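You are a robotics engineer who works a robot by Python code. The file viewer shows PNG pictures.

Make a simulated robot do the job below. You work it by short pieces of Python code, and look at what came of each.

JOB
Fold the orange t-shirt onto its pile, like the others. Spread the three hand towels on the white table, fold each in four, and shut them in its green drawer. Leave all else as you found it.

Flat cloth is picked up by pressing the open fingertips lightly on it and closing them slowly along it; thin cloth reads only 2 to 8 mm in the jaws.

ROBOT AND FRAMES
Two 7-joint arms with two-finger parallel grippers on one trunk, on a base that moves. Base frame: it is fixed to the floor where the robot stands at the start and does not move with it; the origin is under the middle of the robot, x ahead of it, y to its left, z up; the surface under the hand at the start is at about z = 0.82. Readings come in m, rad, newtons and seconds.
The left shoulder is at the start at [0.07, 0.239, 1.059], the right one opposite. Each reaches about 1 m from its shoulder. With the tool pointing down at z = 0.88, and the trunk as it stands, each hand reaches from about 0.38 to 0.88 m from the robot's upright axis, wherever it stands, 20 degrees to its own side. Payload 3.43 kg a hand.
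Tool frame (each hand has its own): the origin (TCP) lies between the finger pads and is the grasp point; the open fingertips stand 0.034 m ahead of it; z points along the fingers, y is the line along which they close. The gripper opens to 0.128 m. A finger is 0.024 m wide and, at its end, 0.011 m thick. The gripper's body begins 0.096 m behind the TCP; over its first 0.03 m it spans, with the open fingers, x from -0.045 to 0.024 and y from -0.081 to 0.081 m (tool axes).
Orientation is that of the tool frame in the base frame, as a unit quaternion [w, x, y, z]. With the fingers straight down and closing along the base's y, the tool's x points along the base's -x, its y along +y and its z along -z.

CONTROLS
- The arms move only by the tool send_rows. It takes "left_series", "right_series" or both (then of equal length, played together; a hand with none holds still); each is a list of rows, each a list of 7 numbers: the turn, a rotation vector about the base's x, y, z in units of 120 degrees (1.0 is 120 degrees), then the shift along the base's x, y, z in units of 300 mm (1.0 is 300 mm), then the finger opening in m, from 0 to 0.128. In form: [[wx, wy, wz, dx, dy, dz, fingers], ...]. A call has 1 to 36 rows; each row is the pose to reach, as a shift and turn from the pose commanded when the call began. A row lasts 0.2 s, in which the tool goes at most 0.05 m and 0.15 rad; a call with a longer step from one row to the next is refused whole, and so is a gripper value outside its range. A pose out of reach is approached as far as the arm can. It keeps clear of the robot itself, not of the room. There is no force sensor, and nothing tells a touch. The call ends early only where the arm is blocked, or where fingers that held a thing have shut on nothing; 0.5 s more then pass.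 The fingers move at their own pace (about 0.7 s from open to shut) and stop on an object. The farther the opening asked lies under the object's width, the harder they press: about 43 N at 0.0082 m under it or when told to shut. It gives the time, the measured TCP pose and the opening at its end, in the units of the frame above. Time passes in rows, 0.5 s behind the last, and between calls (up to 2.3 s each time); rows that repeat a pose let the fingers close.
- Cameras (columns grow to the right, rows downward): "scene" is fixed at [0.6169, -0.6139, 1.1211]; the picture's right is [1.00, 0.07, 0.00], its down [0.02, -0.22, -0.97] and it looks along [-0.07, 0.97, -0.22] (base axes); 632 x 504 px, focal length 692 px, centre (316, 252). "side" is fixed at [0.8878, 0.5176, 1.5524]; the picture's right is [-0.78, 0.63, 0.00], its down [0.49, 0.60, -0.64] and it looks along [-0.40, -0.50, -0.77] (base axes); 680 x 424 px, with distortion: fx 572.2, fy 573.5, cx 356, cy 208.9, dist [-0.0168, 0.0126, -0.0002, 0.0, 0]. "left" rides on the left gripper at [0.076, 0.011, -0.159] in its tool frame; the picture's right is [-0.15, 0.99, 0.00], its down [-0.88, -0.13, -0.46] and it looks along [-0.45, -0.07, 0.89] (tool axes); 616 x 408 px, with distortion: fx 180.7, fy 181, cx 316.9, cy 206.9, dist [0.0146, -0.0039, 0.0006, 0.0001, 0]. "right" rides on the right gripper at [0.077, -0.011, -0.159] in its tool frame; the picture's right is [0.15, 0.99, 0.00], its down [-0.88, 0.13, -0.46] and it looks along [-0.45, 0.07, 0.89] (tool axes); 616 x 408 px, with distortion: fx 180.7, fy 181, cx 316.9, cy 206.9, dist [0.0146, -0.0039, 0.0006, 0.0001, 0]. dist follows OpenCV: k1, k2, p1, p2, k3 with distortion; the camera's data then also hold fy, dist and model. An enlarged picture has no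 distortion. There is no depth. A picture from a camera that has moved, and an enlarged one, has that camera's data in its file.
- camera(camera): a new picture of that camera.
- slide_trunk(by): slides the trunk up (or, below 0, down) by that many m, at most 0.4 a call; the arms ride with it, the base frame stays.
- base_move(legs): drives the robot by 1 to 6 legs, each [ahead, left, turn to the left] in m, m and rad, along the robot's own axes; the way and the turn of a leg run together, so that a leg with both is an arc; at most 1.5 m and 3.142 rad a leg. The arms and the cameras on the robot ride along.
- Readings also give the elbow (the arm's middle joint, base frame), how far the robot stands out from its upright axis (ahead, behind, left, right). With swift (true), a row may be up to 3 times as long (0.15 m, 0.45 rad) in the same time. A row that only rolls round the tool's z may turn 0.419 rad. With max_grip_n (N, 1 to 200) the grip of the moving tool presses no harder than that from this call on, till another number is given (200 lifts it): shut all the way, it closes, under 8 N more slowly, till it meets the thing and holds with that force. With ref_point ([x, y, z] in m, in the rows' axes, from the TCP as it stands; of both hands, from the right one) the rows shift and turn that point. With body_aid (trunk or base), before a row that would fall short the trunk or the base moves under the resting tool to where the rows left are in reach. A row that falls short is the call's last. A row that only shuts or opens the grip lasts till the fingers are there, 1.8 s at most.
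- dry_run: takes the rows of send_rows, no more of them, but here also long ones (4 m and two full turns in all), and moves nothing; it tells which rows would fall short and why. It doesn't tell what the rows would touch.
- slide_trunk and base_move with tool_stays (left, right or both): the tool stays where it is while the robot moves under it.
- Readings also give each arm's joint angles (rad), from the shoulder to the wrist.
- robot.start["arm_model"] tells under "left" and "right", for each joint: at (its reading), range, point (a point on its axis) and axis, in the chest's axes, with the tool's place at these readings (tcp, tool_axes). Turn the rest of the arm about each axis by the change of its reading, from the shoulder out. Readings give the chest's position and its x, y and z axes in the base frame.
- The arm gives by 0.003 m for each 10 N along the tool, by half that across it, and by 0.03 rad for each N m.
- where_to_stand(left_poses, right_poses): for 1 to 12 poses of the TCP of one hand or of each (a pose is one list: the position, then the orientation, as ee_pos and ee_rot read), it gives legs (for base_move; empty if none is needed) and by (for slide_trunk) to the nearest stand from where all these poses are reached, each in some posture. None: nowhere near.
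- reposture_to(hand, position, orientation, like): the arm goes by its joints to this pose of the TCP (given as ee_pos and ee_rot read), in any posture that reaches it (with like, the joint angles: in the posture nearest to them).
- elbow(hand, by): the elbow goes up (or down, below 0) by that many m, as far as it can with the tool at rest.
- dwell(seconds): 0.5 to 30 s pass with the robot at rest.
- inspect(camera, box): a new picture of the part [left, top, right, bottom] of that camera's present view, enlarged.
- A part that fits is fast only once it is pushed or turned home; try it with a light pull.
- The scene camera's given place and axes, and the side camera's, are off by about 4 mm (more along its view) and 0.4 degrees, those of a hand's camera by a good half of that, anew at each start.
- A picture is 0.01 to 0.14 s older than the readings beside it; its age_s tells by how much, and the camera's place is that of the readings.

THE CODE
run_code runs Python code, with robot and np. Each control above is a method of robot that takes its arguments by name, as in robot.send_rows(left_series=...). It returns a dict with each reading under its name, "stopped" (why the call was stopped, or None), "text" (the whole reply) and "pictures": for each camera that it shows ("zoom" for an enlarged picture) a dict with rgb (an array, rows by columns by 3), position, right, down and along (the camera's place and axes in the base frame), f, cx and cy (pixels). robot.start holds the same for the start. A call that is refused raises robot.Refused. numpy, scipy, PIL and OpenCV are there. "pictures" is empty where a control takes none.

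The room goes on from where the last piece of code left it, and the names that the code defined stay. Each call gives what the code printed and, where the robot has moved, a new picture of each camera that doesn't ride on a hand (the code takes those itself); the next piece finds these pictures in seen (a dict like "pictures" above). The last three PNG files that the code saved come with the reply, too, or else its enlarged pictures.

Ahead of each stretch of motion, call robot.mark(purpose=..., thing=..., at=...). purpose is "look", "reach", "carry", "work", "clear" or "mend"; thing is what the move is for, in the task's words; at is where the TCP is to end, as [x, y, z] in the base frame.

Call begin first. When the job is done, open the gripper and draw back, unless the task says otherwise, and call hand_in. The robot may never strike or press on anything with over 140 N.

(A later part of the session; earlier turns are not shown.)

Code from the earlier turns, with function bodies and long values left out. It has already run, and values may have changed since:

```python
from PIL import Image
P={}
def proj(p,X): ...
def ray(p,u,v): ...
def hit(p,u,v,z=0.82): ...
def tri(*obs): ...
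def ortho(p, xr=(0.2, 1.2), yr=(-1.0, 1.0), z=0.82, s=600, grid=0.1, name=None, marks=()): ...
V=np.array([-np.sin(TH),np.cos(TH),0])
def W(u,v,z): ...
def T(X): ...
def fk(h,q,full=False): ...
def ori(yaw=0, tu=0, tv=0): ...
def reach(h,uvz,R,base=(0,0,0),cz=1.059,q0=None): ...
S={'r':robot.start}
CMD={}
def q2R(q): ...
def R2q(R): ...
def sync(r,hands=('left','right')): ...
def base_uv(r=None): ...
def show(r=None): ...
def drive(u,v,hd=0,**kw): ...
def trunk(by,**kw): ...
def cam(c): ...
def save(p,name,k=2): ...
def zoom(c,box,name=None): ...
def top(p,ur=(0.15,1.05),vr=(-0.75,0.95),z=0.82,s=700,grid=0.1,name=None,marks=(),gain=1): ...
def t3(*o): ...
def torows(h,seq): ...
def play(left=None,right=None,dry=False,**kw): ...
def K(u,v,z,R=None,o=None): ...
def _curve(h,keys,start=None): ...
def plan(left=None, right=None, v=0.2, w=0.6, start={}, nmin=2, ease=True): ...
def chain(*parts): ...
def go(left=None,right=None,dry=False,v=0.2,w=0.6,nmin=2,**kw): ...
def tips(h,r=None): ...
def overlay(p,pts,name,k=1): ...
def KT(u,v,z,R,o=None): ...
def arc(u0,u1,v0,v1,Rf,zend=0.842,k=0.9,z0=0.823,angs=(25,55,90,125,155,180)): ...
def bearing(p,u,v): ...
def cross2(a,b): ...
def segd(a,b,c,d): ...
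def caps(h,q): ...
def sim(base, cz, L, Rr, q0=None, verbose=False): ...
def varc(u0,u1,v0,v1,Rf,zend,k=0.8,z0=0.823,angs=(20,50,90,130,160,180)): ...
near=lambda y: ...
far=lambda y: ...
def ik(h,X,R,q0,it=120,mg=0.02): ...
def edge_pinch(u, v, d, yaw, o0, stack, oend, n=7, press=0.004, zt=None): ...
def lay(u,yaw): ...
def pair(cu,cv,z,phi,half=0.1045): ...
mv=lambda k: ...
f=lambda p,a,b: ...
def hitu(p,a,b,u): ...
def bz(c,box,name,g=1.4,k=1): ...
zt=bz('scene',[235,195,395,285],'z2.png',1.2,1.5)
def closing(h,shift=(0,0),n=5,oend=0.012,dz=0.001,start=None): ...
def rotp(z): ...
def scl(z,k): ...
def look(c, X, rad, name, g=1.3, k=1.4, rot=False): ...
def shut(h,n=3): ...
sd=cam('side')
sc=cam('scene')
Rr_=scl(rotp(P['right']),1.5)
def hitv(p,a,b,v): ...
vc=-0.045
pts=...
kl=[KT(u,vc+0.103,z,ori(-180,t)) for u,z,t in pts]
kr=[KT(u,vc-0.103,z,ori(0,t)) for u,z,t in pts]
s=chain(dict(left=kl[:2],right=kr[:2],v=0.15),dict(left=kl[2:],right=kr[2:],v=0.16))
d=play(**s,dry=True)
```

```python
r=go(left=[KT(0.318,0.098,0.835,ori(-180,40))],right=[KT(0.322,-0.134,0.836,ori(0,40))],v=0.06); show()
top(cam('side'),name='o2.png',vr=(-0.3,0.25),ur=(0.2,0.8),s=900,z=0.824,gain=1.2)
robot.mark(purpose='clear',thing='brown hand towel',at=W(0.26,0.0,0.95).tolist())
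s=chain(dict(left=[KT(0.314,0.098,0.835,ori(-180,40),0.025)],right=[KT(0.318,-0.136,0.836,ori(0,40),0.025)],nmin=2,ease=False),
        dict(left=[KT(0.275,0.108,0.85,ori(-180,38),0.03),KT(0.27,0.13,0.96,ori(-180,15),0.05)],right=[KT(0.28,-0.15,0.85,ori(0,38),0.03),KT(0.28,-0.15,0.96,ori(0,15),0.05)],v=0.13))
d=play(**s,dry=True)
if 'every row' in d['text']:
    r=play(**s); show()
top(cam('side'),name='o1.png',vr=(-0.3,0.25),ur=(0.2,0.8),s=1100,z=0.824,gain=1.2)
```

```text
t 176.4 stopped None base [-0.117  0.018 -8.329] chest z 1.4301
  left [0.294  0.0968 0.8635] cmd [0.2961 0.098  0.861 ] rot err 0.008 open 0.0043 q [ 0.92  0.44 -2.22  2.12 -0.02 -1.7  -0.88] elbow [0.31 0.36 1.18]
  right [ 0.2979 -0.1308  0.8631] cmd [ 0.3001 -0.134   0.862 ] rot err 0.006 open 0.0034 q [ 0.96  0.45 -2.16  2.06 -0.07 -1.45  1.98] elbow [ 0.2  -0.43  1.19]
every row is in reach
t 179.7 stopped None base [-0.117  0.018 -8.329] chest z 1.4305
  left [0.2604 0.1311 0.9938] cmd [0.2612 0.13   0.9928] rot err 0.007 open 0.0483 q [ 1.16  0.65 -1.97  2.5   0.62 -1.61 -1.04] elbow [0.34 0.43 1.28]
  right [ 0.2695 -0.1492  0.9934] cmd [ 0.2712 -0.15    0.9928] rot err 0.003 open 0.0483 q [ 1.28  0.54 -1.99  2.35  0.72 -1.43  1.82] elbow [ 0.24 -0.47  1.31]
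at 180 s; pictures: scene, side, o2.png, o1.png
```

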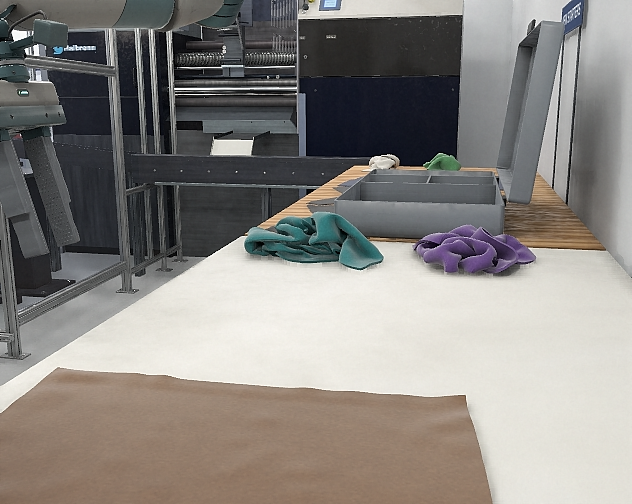

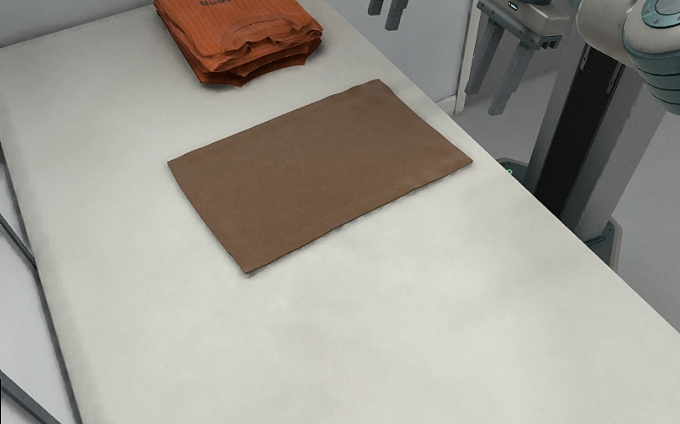

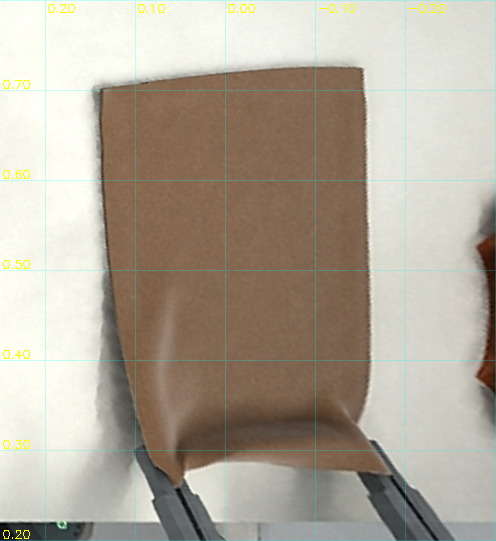

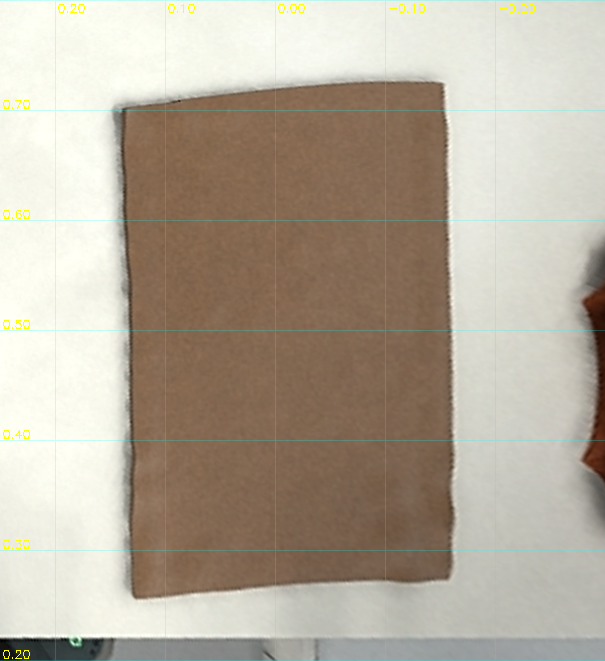

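```python
robot.mark(purpose='reach',thing='teal hand towel',at=W(0.53,0.67,0.856).tolist())
r=drive(-0.11,0.35,0); show()
save(cam('left'),'l.png',1.5)
top(P['left'],name='o1.png',vr=(0.5,1.0),ur=(0.2,0.95),s=1100,z=0.84,gain=1.3)
```

```text
t 182.4 stopped None base [-0.11   0.354 -0.422] chest z 1.4306
  left [0.2489 0.5169 0.9938] cmd [0.2489 0.5169 0.9938] rot err 0.000 open 0.0483 q [ 1.16  0.65 -1.97  2.5   0.62 -1.61 -1.04] elbow [0.29 0.83 1.28]
  right [0.2975 0.2407 0.9935] cmd [0.2975 0.2407 0.9935] rot err 0.000 open 0.0483 q [ 1.28  0.54 -1.99  2.35  0.72 -1.43  1.82] elbow [ 0.32 -0.09  1.31]
at 182 s; pictures: scene, side, l.png, o1.png
```

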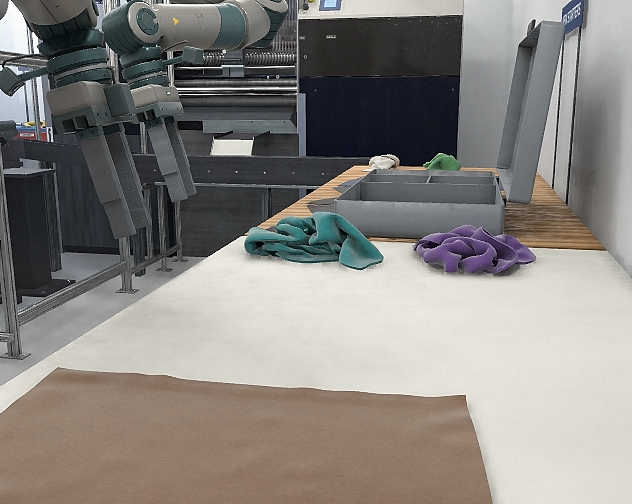

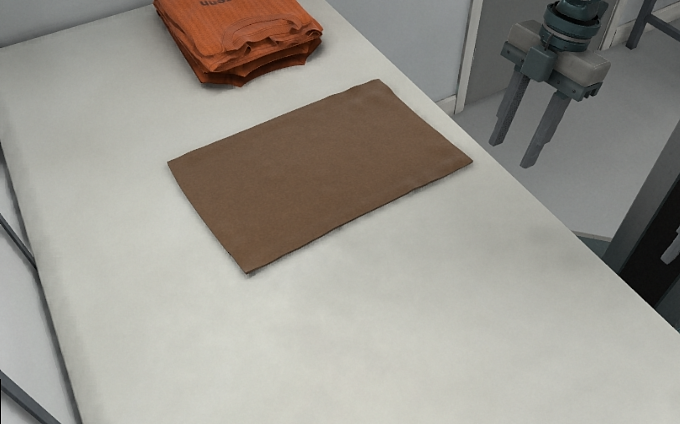

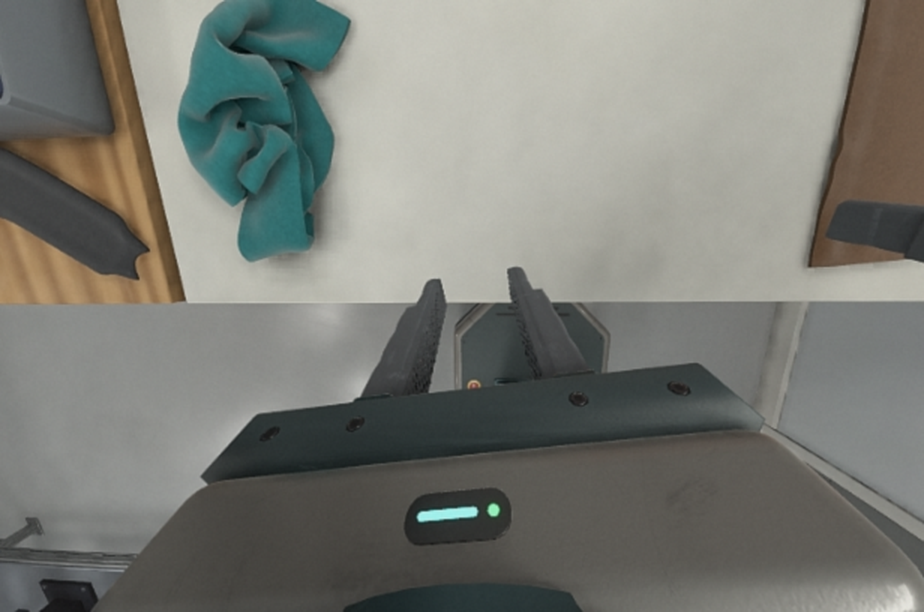

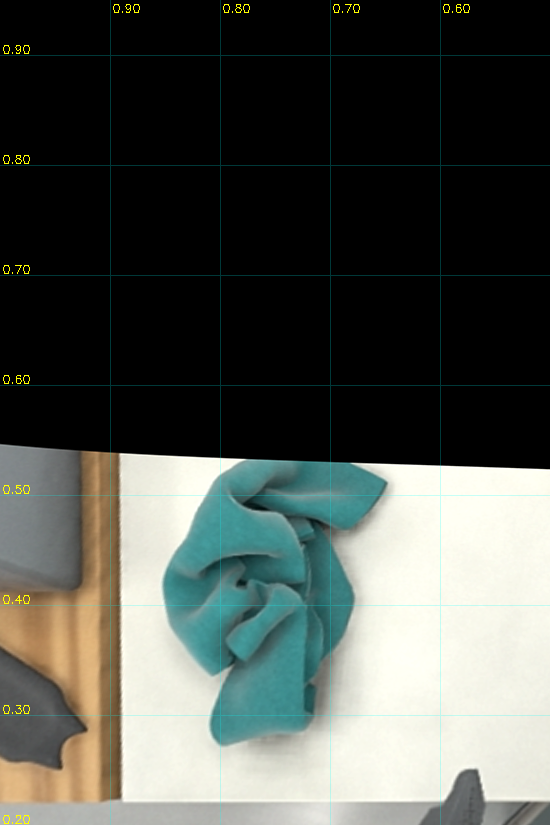

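```python
Lk=scl(P['left'],1.5)
print(t3((zt,745/1.5,548/1.5),(Lk,351,20)),t3((zt,618/1.5,508/1.5),(Lk,322,70)))
O=ori(-90)
s=chain(dict(left=[K(0.47,0.64,0.965,ori(-105,3),0.075),K(0.515,0.675,0.89,O)],right=[K(0.33,0.24,1.10,ori(0,30)),K(0.34,0.24,1.14,ori(0,40))],v=0.2),dict(left=[K(0.515,0.675,0.8535)],v=0.07))
d=play(**s,dry=True)
if 'every row' in d['text']:
    r=play(**s); show(); bz('left',[240,120,400,225],'z1.png',1.4); bz('scene',[310,210,410,290],'z2.png',1.1)
```

```text
(array([0.5265, 0.6563, 0.818 ]), [0.0007, 0.0007]) (array([0.4811, 0.6938, 0.8188]), [0.0005, 0.0005])
right hand would fall short: row 12, 13, 14, 15, 16, 17, 18 (row 12: joint 4 at its end (1 is at the shoulder); short by 0.016 m and 0.07 rad; the last pose is in reach with the trunk moved by -0.3 m; with body_aid the robot looks for a place from which the rows are in reach)
at 182 s; pictures: scene, side
```

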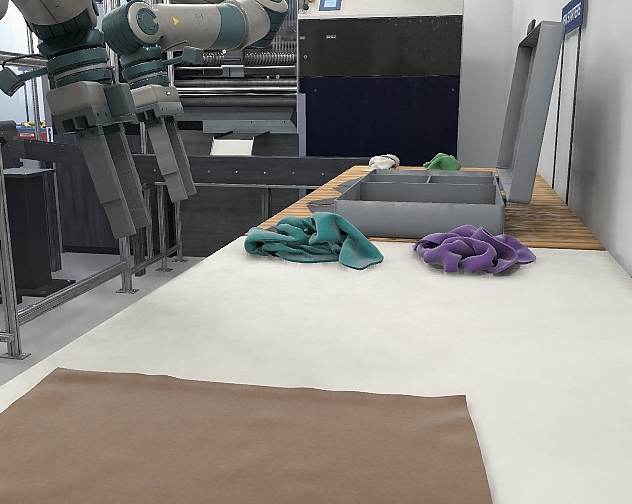

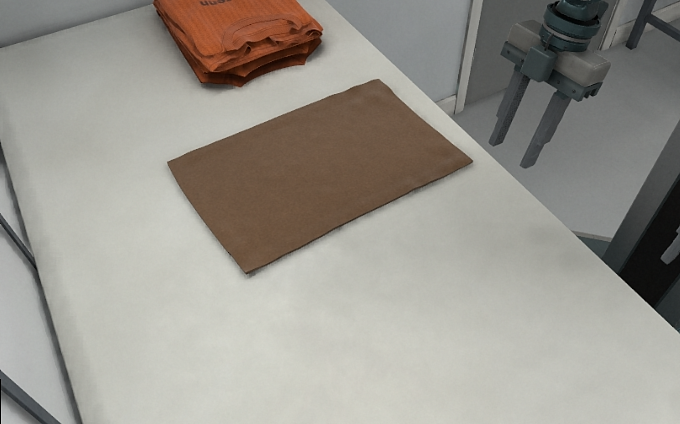

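```python
s=chain(dict(left=[K(0.47,0.64,0.965,ori(-105,3),0.072),K(0.519,0.674,0.89,O)],v=0.2),dict(left=[K(0.519,0.674,0.8535)],v=0.07))
d=play(**s,dry=True)
if 'every row' in d['text']:
    r=play(**s); show(); bz('left',[240,120,400,225],'z1.png',1.4); bz('scene',[310,210,410,290],'z2.png',1.1)
```

```text
every row is in reach
t 186.6 stopped None base [-0.11   0.354 -0.537] chest z 1.4315
  left [0.5196 0.6733 0.8567] cmd [0.519  0.674  0.8535] rot err 0.008 open 0.0704 q [ 1.04  0.68 -1.59  1.27  1.25 -1.12 -0.9 ] elbow [0.27 0.83 1.25]
  right [0.2969 0.2396 0.9935] cmd [0.2975 0.2407 0.9935] rot err 0.000 open 0.0483 q [ 1.27  0.54 -1.99  2.35  0.71 -1.43  1.82] elbow [ 0.32 -0.09  1.31]
at 187 s; pictures: scene, side, z1.png, z2.png
```

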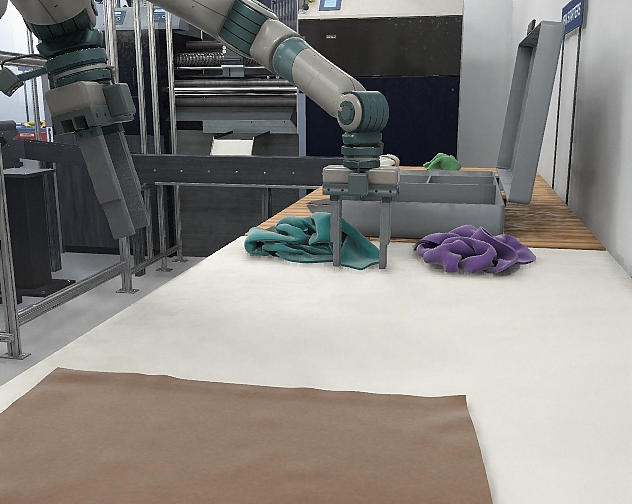

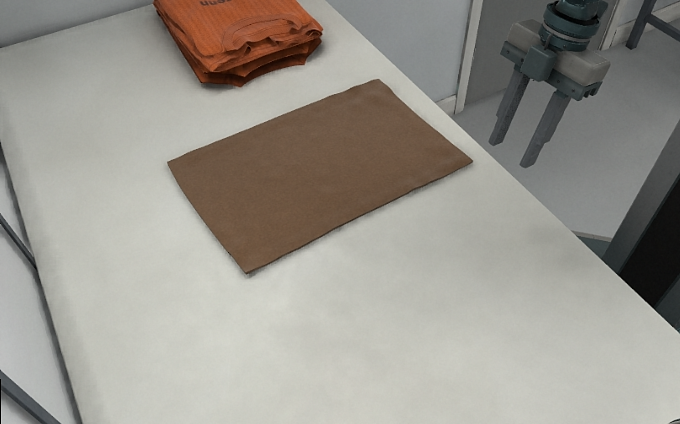

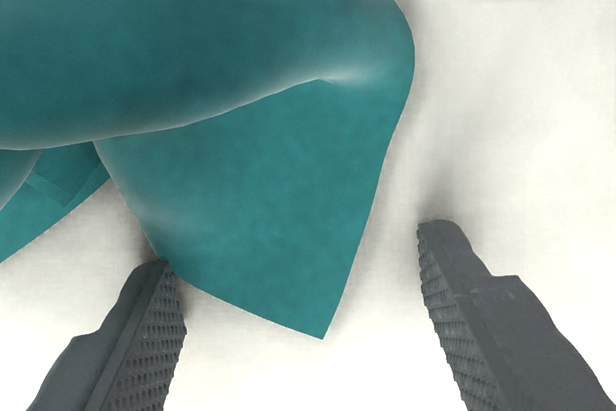

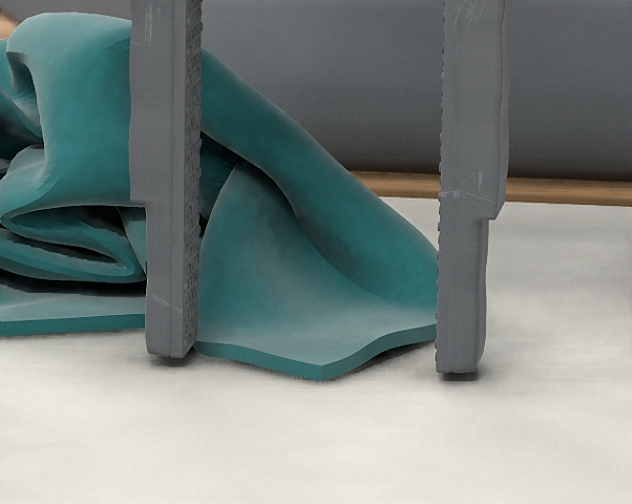

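```python
def closing(h,shift=(0,0),n=5,oend=0.012,dz=0.0,start=None):
    p,R,o=start or CMD[h]; out=[]
    for i in range(1,n+2):
        f=min(1,i/n); oc=o+(oend-o)*(i-1)/n if i<=n else 0.0
        out.append((p+W(shift[0]*f,shift[1]*f,dz*f),R,oc))
    return out
r=play(left=closing('left')); show(); bz('left',[240,120,400,225],'z1.png',1.4)
kl=[KT(0.51,0.68,0.93,ori(-92,0)),KT(0.53,0.60,1.10,ori(-120,5)),KT(0.58,0.45,1.28,ori(-155,12)),KT(0.62,0.345,1.40,ori(-180,20))]
kr=[KT(0.33,0.24,0.99,ori(0,20)),KT(0.37,0.25,1.06,ori(0,35)),KT(0.42,0.28,1.13,ori(0,52)),KT(0.45,0.31,1.19,ori(0,65),0.05)]
d=go(left=kl,right=kr,dry=True)
if 'every row' in d['text'] and r['left_opening']>0.002:
    robot.mark(purpose='work',thing='teal hand towel',at=kl[-1][0].tolist())
    r=go(left=kl,right=kr,v=0.2); show()
    R8=scl(rotp(cam('right')),2); Image.fromarray(np.clip(R8['rgb']*1.3,0,255).astype('uint8')).save('r.png')
```

```text
t 193.7 stopped None base [-0.11   0.354 -0.537] chest z 1.4306
  left [0.5194 0.672  0.8569] cmd [0.519  0.674  0.8535] rot err 0.008 open 0.0066 q [ 1.05  0.68 -1.62  1.28  1.26 -1.11 -0.88] elbow [0.27 0.83 1.25]
  right [0.2972 0.2395 0.9936] cmd [0.2975 0.2407 0.9935] rot err 0.000 open 0.0483 q [ 1.28  0.54 -1.99  2.35  0.72 -1.43  1.82] elbow [ 0.32 -0.09  1.31]
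every row is in reach
t 198.8 stopped None base [-0.11   0.354 -0.537] chest z 1.4316
  left [0.6078 0.3443 1.4323] cmd [0.6084 0.345  1.4319] rot err 0.003 open 0.0062 q [ 1.88  0.18 -1.44  1.3   1.49 -1.68 -2.02] elbow [0.37 0.63 1.56]
  right [0.4192 0.3083 1.2044] cmd [0.4192 0.31   1.2044] rot err 0.005 open 0.0483 q [ 1.55  0.22 -2.03  2.44  0.3  -2.03  2.17] elbow [0.38 0.04 1.41]
at 199 s; pictures: scene, side, z1.png, r.png
```

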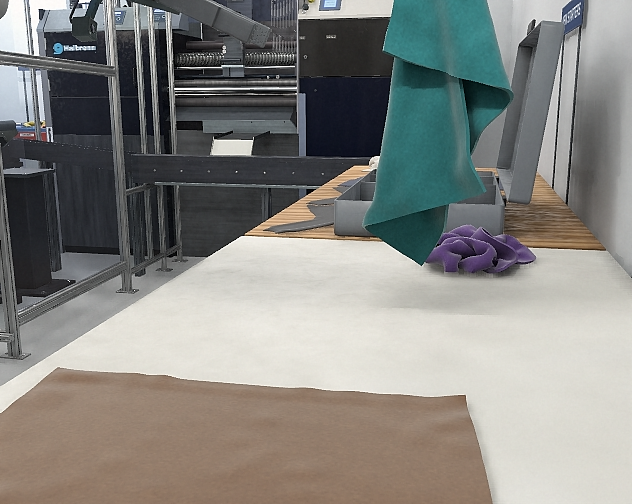

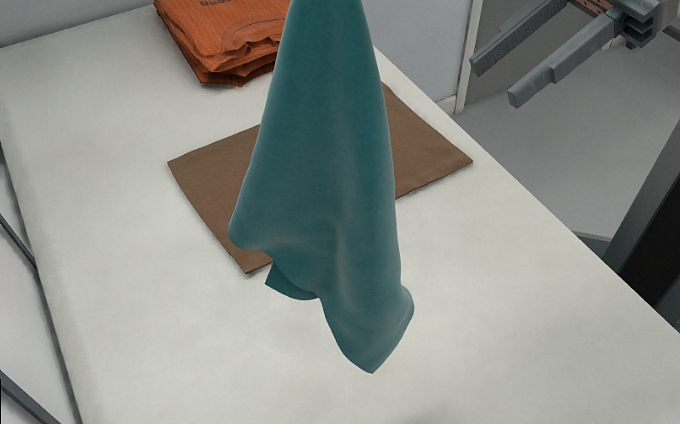

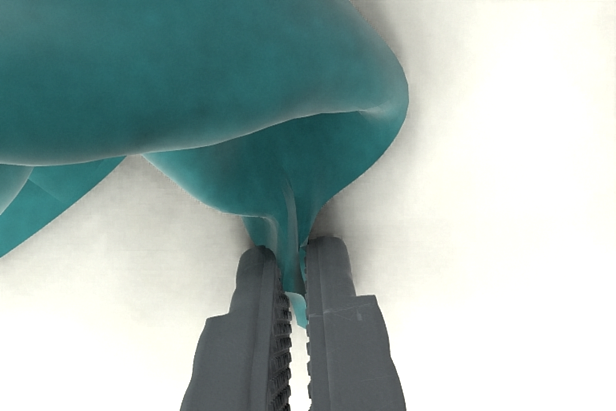

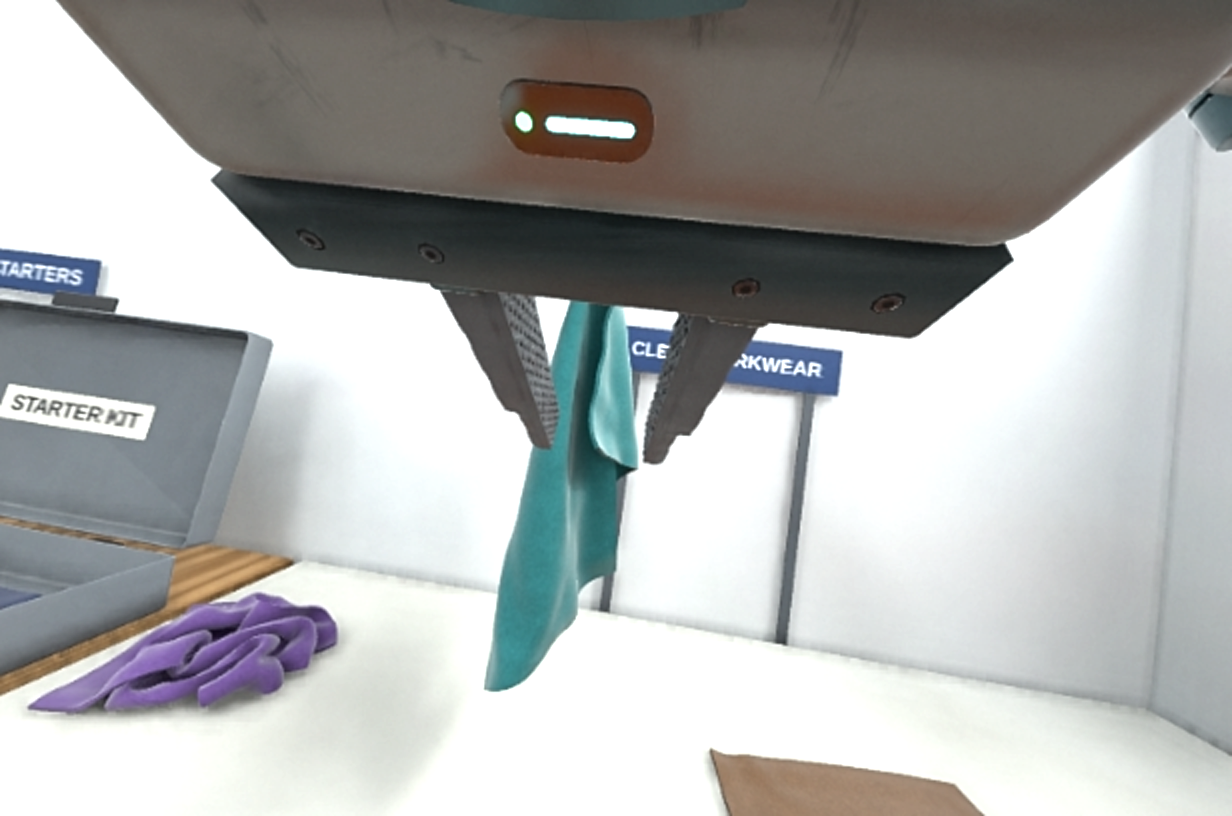

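```python
zr=look('right',(0.61,0.31,1.19),0.08,'z1.png',1.4,k=1.3,rot=True)
zs=look('scene',(0.63,0.31,1.17),0.07,'z2.png',1.3,k=1.2)
sc=cam('scene'); print(S['r']['time'])
```

```text
198.8
at 204 s; pictures: z1.png, z2.png
```

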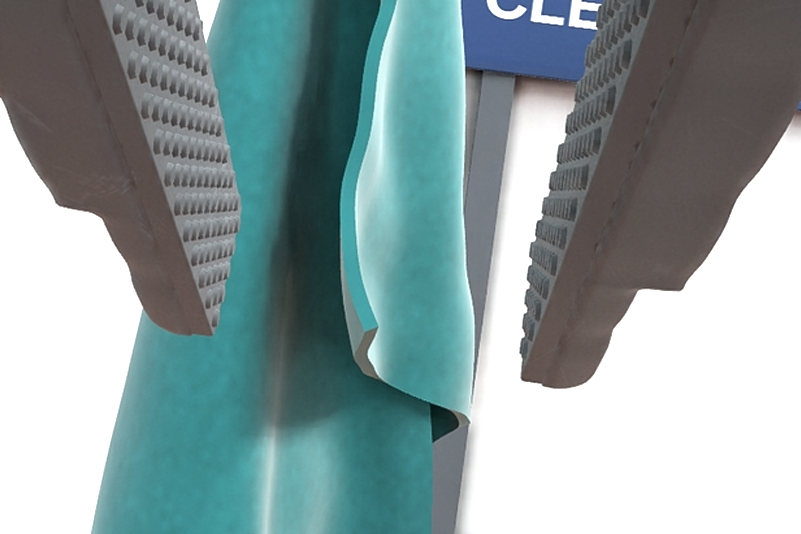

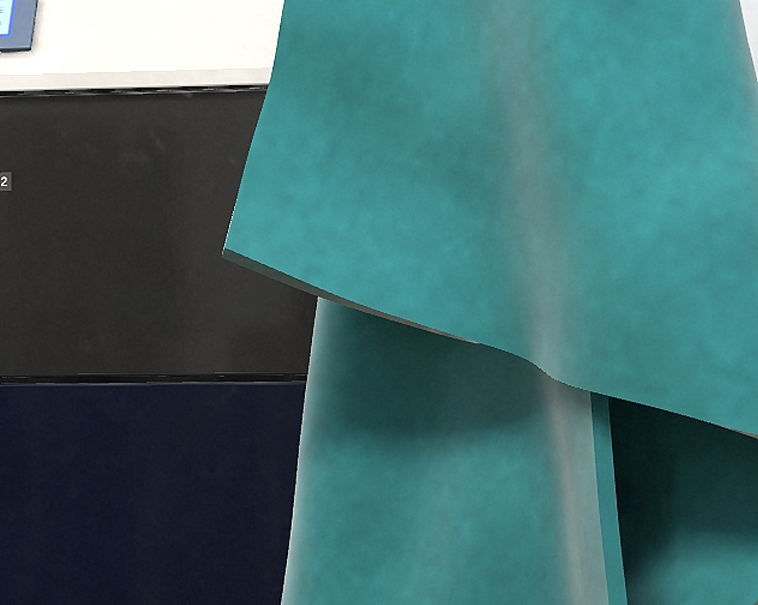

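```python
B,e=t3((zr,370,330),(zs,224,252)); print(B,e,t3((zr,368,373),(zs,420,333)),t3((zr,285,330),(zs,318,297)),hitv(zs,262,110,B[1]+0.005))
```

```text
[0.5932 0.3149 1.1696] [0.0008, 0.0008] (array([0.6396, 0.316 , 1.1512]), [0.0012, 0.0012]) (array([0.6132, 0.3418, 1.1622]), [0.0028, 0.0028]) [0.6008 0.3199 1.2009]
at 204 s; pictures: none, as the robot has not moved
```

```python
OG=ori(0,68)
robot.mark(purpose='reach',thing='teal hand towel',at=KT(0.618,0.312,1.175,OG)[0].tolist())
r=go(right=[KT(0.56,0.312,1.187,OG,0.028),KT(0.618,0.312,1.175,OG)],v=0.12); show()
zr=look('right',(0.61,0.31,1.175),0.05,'z1.png',1.4,k=1,rot=True); zs=look('scene',(0.61,0.31,1.17),0.06,'z2.png',1.3,k=1)
```

```text
t 207.6 stopped None base [-0.11   0.354 -0.537] chest z 1.43
  left [0.6079 0.3437 1.4327] cmd [0.6084 0.345  1.4319] rot err 0.003 open 0.0062 q [ 1.88  0.18 -1.44  1.29  1.5  -1.68 -2.02] elbow [0.37 0.63 1.56]
  right [0.5868 0.3101 1.1876] cmd [0.5865 0.312  1.1877] rot err 0.000 open 0.0285 q [ 1.61  0.3  -2.06  2.    0.22 -1.53  2.04] elbow [0.37 0.01 1.43]
at 210 s; pictures: scene, side, z1.png, z2.png
```

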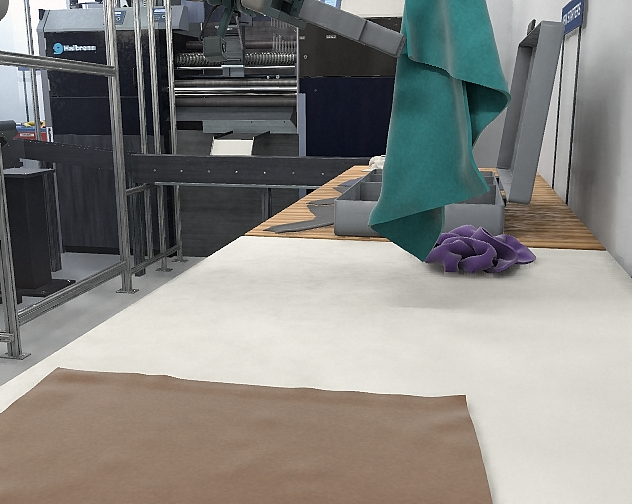

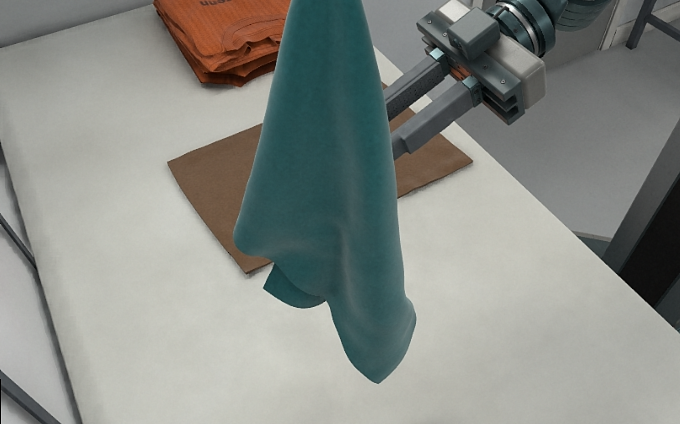

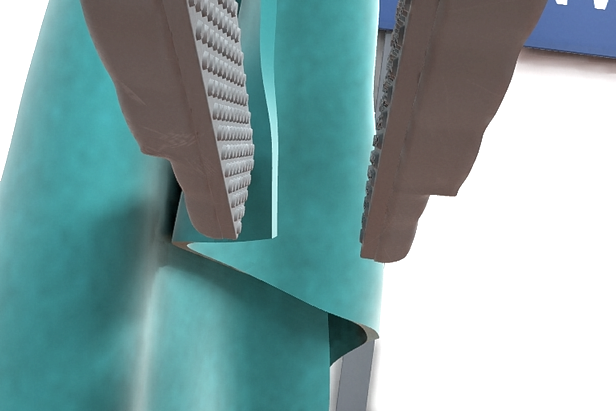

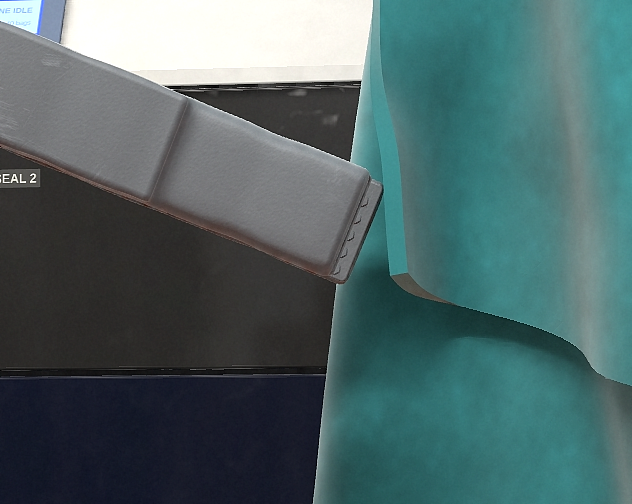

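```python
robot.mark(purpose='mend',thing='teal hand towel',at=KT(0.618,0.32,1.175,OG)[0].tolist())
r=go(right=[KT(0.57,0.316,1.187,OG,0.04)],v=0.1); show()
```

```text
t 211.8 stopped None base [-0.11   0.354 -0.537] chest z 1.4305
  left [0.6077 0.3436 1.4327] cmd [0.6084 0.345  1.4319] rot err 0.003 open 0.0062 q [ 1.88  0.18 -1.44  1.29  1.5  -1.68 -2.02] elbow [0.37 0.63 1.56]
  right [0.5388 0.3149 1.1998] cmd [0.5385 0.316  1.1997] rot err 0.004 open 0.0406 q [ 1.61  0.29 -2.05  2.14  0.24 -1.67  2.07] elbow [0.38 0.01 1.43]
at 212 s; pictures: scene, side
```

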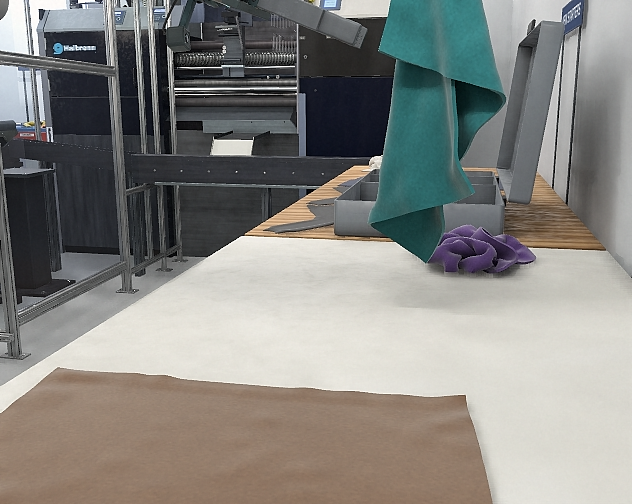

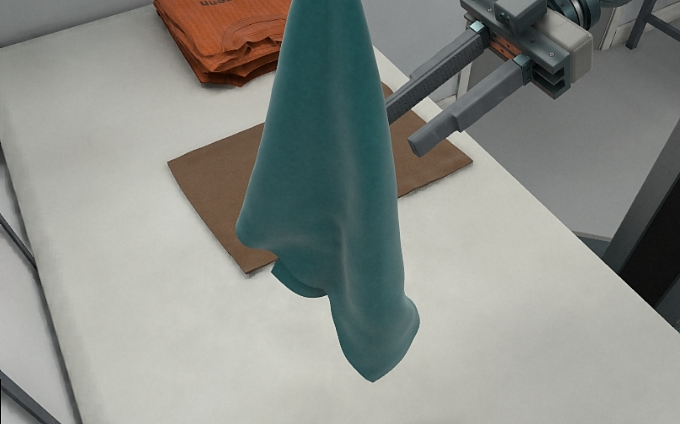

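```python
zr=look('right',(0.61,0.32,1.175),0.05,'z1.png',1.4,k=1.2,rot=True); zs=look('scene',(0.61,0.31,1.17),0.06,'z2.png',1.3,k=1)
```

```text
at 215 s; pictures: z1.png, z2.png
```

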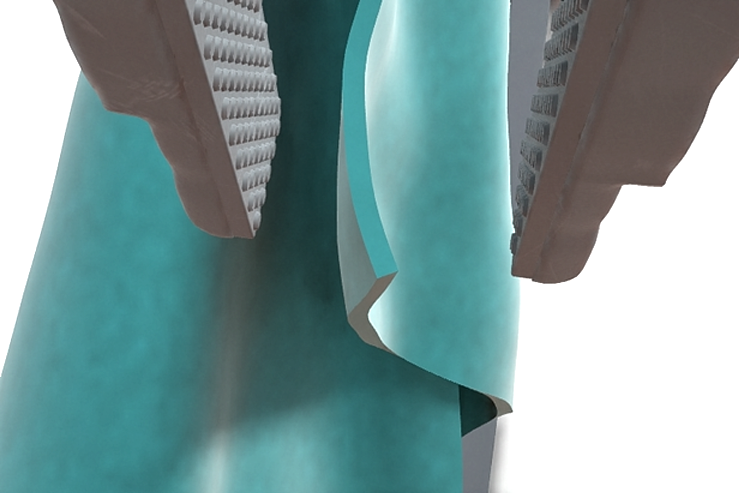

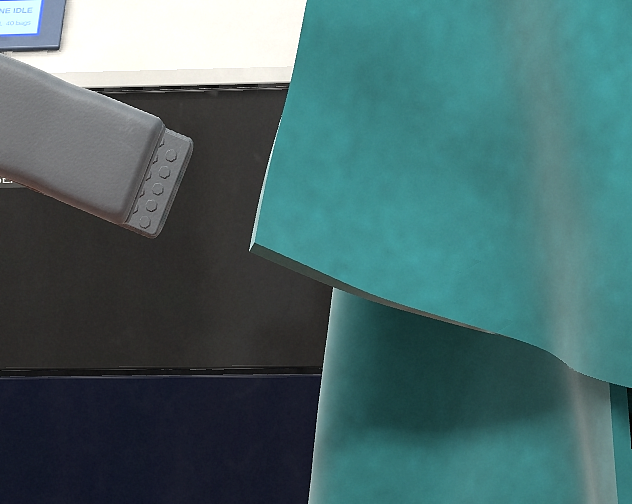

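```python
print(t3((zr,388,274),(zs,252,246)),t3((zr,342,150),(zs,276,135)),t3((zr,348,318),(zs,345,293)),t3((zr,238,330),(zs,333,290)))
print([T(x) for x in tips('right')][::4])
print(hitu(zr,252,235,0.566),hitu(zr,513,276,0.566))
```

```text
(array([0.5941, 0.3142, 1.1699]), [0.001, 0.001]) (array([0.5978, 0.3264, 1.1943]), [0.0011, 0.0011]) (array([0.6158, 0.3223, 1.1586]), [0.0004, 0.0004]) (array([0.6104, 0.3437, 1.1571]), [0.0029, 0.0029])
[array([0.5749, 0.2946, 1.1981]), array([0.5748, 0.3352, 1.1981])]
[0.566  0.3366 1.1763] [0.566  0.2922 1.1756]
at 215 s; pictures: none, as the robot has not moved
```

```python
r=go(right=[KT(0.620,0.3165,1.172,OG,0.04)],v=0.08); show()
zr=look('right',(0.61,0.31,1.175),0.05,'z1.png',1.4,k=1,rot=True); zs=look('scene',(0.61,0.31,1.17),0.06,'z2.png',1.3,k=1)
```

```text
t 216.1 stopped None base [-0.11   0.354 -0.537] chest z 1.4297
  left [0.6079 0.3438 1.4327] cmd [0.6084 0.345  1.4319] rot err 0.003 open 0.0062 q [ 1.88  0.18 -1.44  1.29  1.5  -1.68 -2.02] elbow [0.37 0.63 1.56]
  right [0.5886 0.3153 1.1844] cmd [0.5885 0.3165 1.1847] rot err 0.004 open 0.0406 q [ 1.6   0.29 -2.06  1.98  0.23 -1.53  2.04] elbow [0.37 0.01 1.43]
at 216 s; pictures: scene, side, z1.png, z2.png
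```

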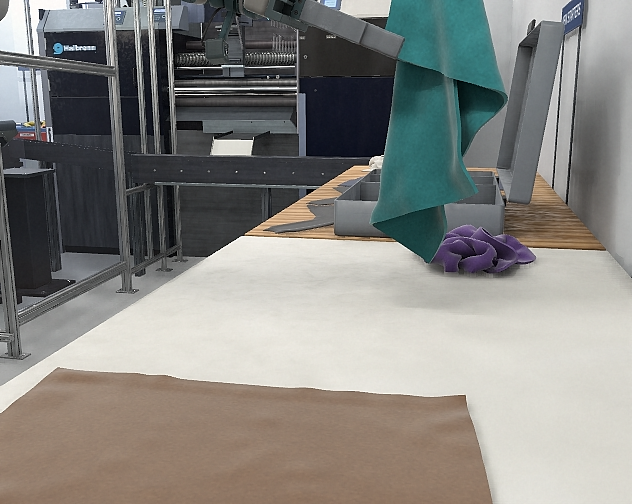

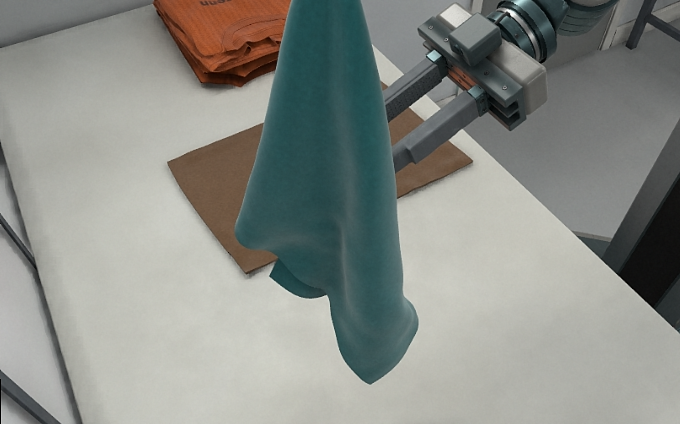

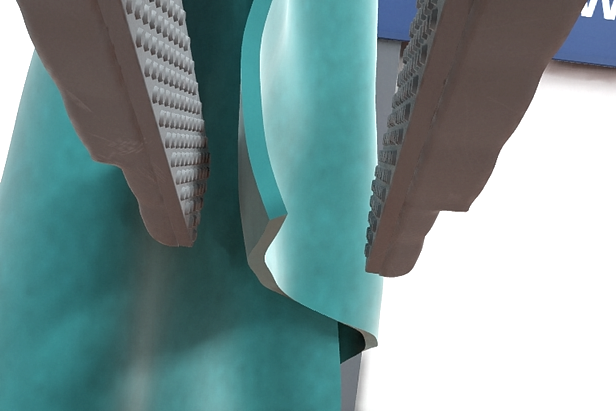

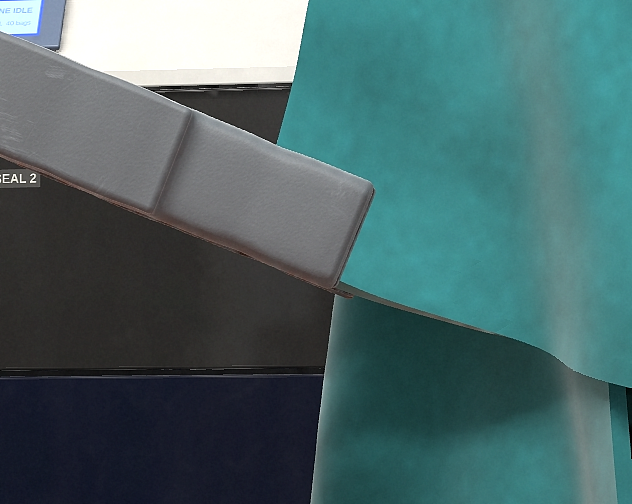

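```python
r=play(right=shut('right')); show()
def level(vc,half,sgn=1):
    kl=[];kr=[]
    for a,cu,cz,tl,tr in [(30,0.625,1.288,24,62),(60,0.635,1.285,31,55),(90,0.645,1.28,38,46)]:
        sv,cs=np.sin(np.radians(a)),np.cos(np.radians(a))
        kl.append(KT(cu,vc+half*sv,cz+half*cs,ori(-180,tl))); kr.append(KT(cu,vc-half*sv,cz-half*cs,ori(0,tr)))
    return kl,kr
vc=0.335; kl,kr=level(vc,0.117)
d=go(left=kl,right=kr,dry=True)
if 'every row' in d['text'] and 0.0015<r['right_opening']<0.0045:
    robot.mark(purpose='work',thing='teal hand towel',at=kr[-1][0].tolist())
    r=go(left=kl,right=kr,v=0.12); show()
Image.fromarray(np.clip(scl(rotp(cam('right')),1.5)['rgb']*1.3,0,255).astype('uint8')).save('r.png'); save(cam('left'),'l.png',1.5)
```

```text
t 216.9 stopped None base [-0.11   0.354 -0.537] chest z 1.4297
  left [0.6078 0.3437 1.4327] cmd [0.6084 0.345  1.4319] rot err 0.003 open 0.0062 q [ 1.88  0.18 -1.44  1.29  1.5  -1.68 -2.02] elbow [0.37 0.63 1.56]
  right [0.589  0.3156 1.1843] cmd [0.5885 0.3165 1.1847] rot err 0.003 open 0.0029 q [ 1.6   0.29 -2.06  1.98  0.23 -1.52  2.04] elbow [0.37 0.01 1.43]
every row is in reach
t 220.0 stopped None base [-0.11   0.354 -0.537] chest z 1.4305
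  left [0.623  0.4503 1.3072] cmd [0.6241 0.452  1.3068] rot err 0.002 open 0.0062 q [ 1.7   0.5  -1.57  1.79  1.04 -1.44 -1.8 ] elbow [0.35 0.77 1.48]
  right [0.6207 0.2172 1.3034] cmd [0.6205 0.218  1.3036] rot err 0.003 open 0.0029 q [ 1.93  0.54 -1.96  1.92  0.96 -1.16  1.57] elbow [ 0.32 -0.09  1.56]
at 221 s; pictures: scene, side, r.png, l.png
```

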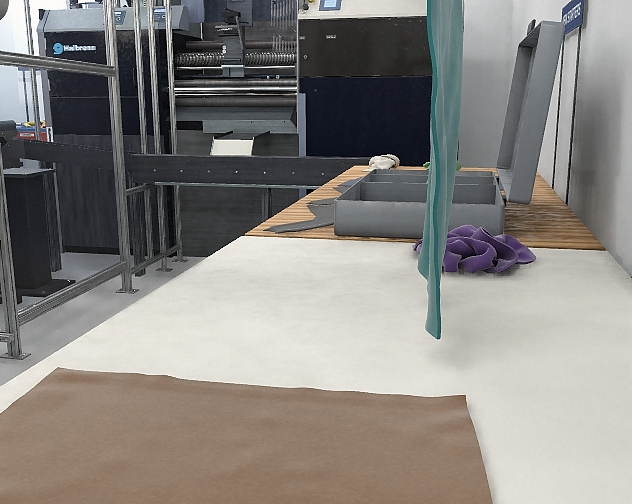

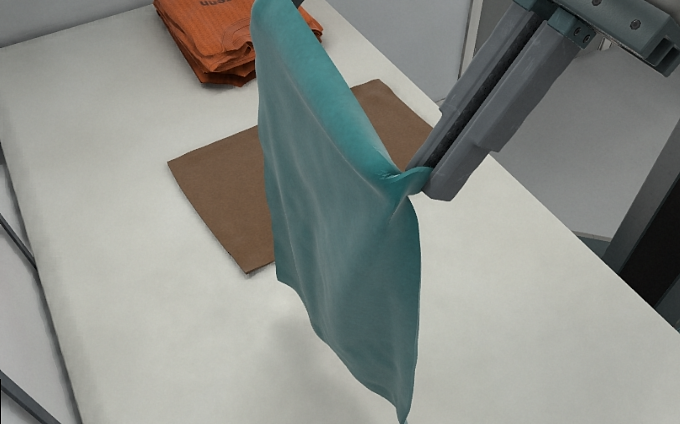

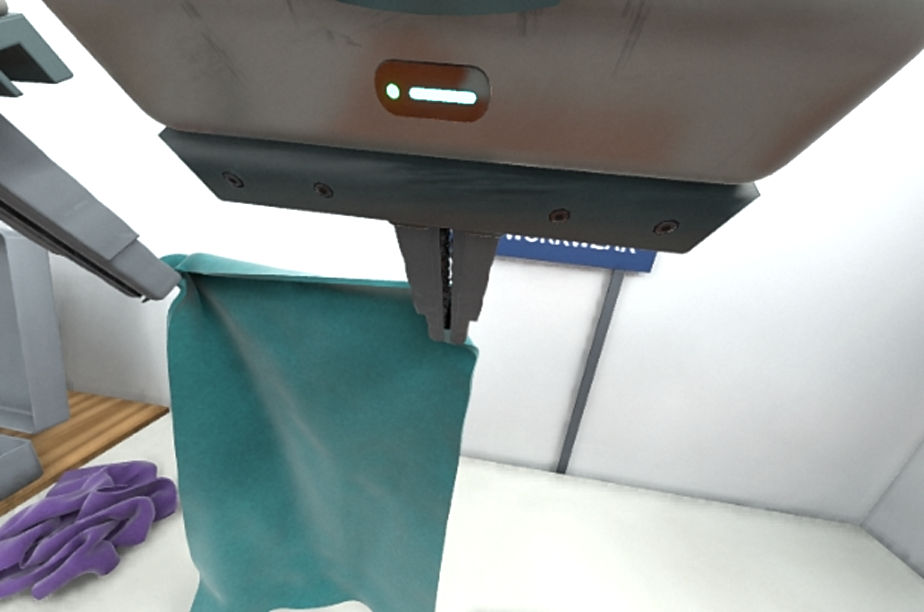

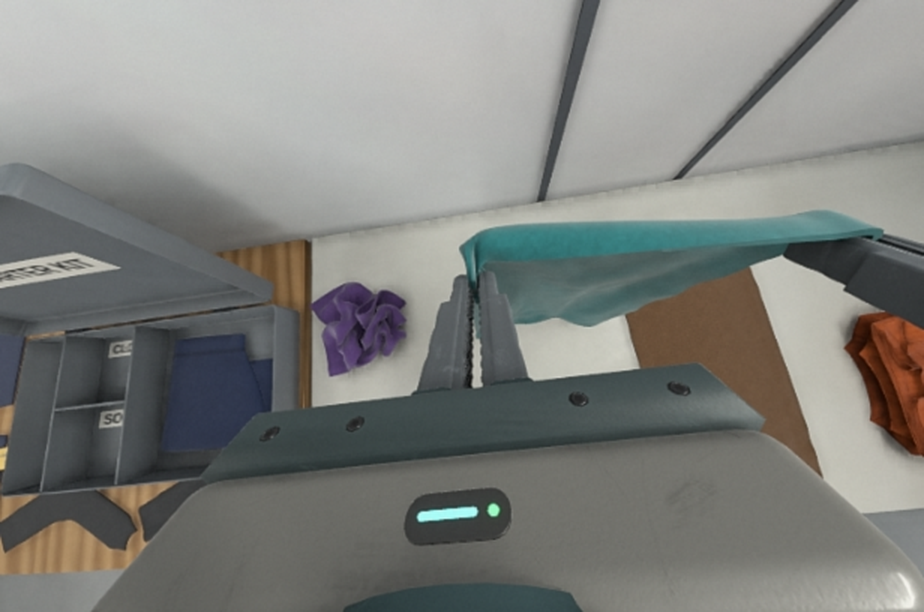

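```python
def laydown(vc,half,uend=0.335):
    pts=[(0.73,1.277,42),(0.83,1.265,45),(0.81,1.235,45),(0.725,1.183,45),(0.60,1.078,45),(0.47,0.948,45),(0.385,0.867,42),(uend,0.836,40)]
    kl=[KT(u,vc+half,z,ori(-180,t)) for u,z,t in pts]; kr=[KT(u,vc-half,z,ori(0,t)) for u,z,t in pts]
    return chain(dict(left=kl[:2],right=kr[:2],v=0.15),dict(left=kl[2:],right=kr[2:],v=0.16))
vc=0.338; s=laydown(vc,0.118)
d=play(**s,dry=True)
if 'every row' in d['text']:
    r=play(**s); show()
top(cam('side'),name='o1.png',vr=(0.05,0.65),ur=(0.2,0.85),s=900,z=0.824,gain=1.2)
look('right',(0.335,vc-0.1,0.83),0.07,'z1.png',1.2,k=1,rot=True); look('left',(0.335,vc+0.1,0.83),0.07,'z2.png',1.2,k=1)
```

```text
every row is in reach
t 231.8 stopped None base [-0.11   0.354 -0.537] chest z 1.4295
  left [0.3127 0.4549 0.8625] cmd [0.3131 0.456  0.862 ] rot err 0.003 open 0.0064 q [ 0.83  0.49 -2.02  2.07 -0.09 -1.58 -1.17] elbow [0.24 0.76 1.15]
  right [0.3135 0.2193 0.8623] cmd [0.3131 0.22   0.862 ] rot err 0.004 open 0.0029 q [ 0.94  0.5  -2.17  2.09 -0.08 -1.54  2.09] elbow [ 0.26 -0.07  1.19]
at 232 s; pictures: scene, side, o1.png, z1.png, z2.png
```

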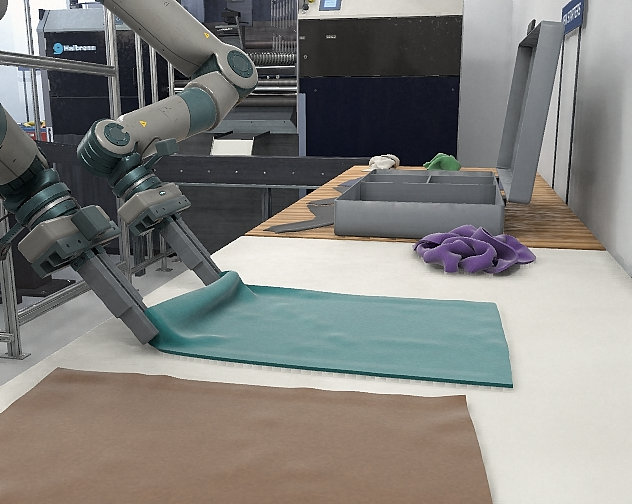

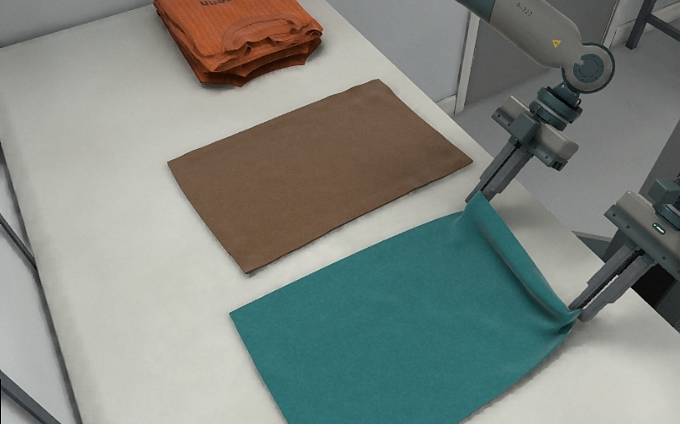

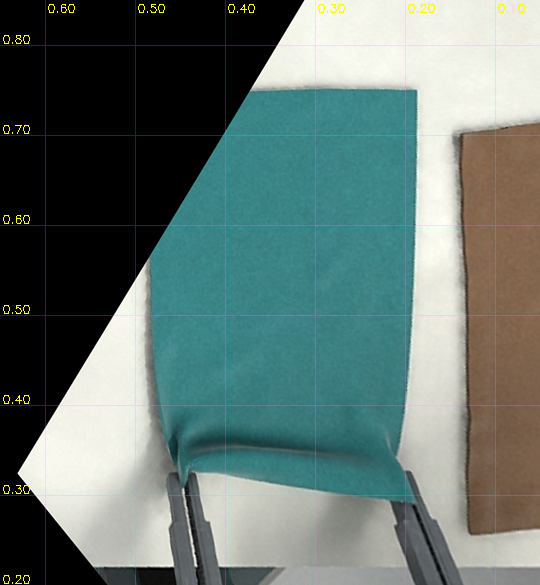

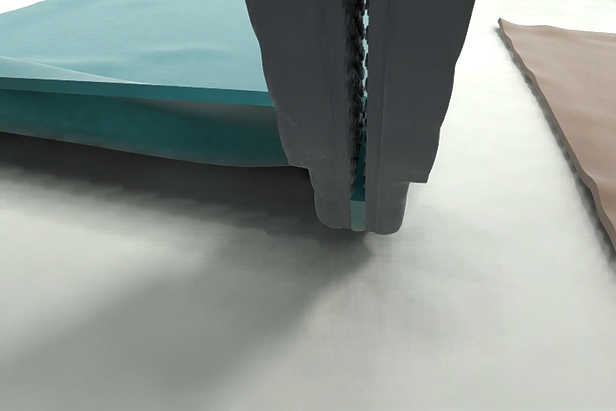

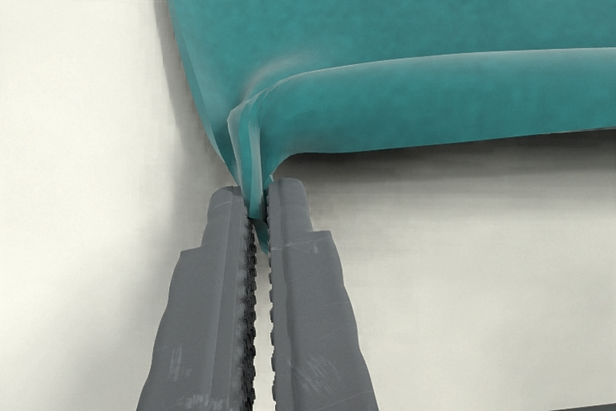

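```python
robot.mark(purpose='clear',thing='teal hand towel',at=W(0.27,vc,0.99).tolist())
def letgo(vc,half,u=0.322):
    return chain(dict(left=[KT(u,vc+half+0.002,0.835,ori(-180,40))],right=[KT(u,vc-half-0.002,0.836,ori(0,40))],v=0.06),
        dict(left=[KT(u-0.004,vc+half+0.004,0.835,ori(-180,40),0.025)],right=[KT(u-0.004,vc-half-0.004,0.836,ori(0,40),0.025)],nmin=2,ease=False),
        dict(left=[KT(u-0.043,vc+half+0.016,0.85,ori(-180,38),0.03),KT(0.29,vc+half+0.04,0.97,ori(-180,15),0.05)],right=[KT(u-0.042,vc-half-0.018,0.85,ori(0,38),0.03),KT(0.29,vc-half-0.02,0.96,ori(0,15),0.05)],v=0.13))
s=letgo(vc,0.118); d=play(**s,dry=True)
if 'every row' in d['text']:
    r=play(**s); show()
top(cam('side'),name='o1.png',vr=(0.05,0.65),ur=(0.2,0.85),s=900,z=0.824,gain=1.2); save(cam('left'),'l.png',1.5)
```

```text
every row is in reach
t 235.7 stopped None base [-0.11   0.354 -0.537] chest z 1.4302
  left [0.2804 0.4955 1.0034] cmd [0.2812 0.496  1.0028] rot err 0.003 open 0.0485 q [ 1.1   0.66 -1.79  2.44  0.68 -1.62 -1.31] elbow [0.28 0.83 1.26]
  right [0.2817 0.1994 0.9925] cmd [0.2812 0.2    0.9928] rot err 0.004 open 0.0509 q [ 1.21  0.65 -1.95  2.42  0.67 -1.5   1.9 ] elbow [ 0.29 -0.12  1.29]
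at 236 s; pictures: scene, side, o1.png, l.png
```

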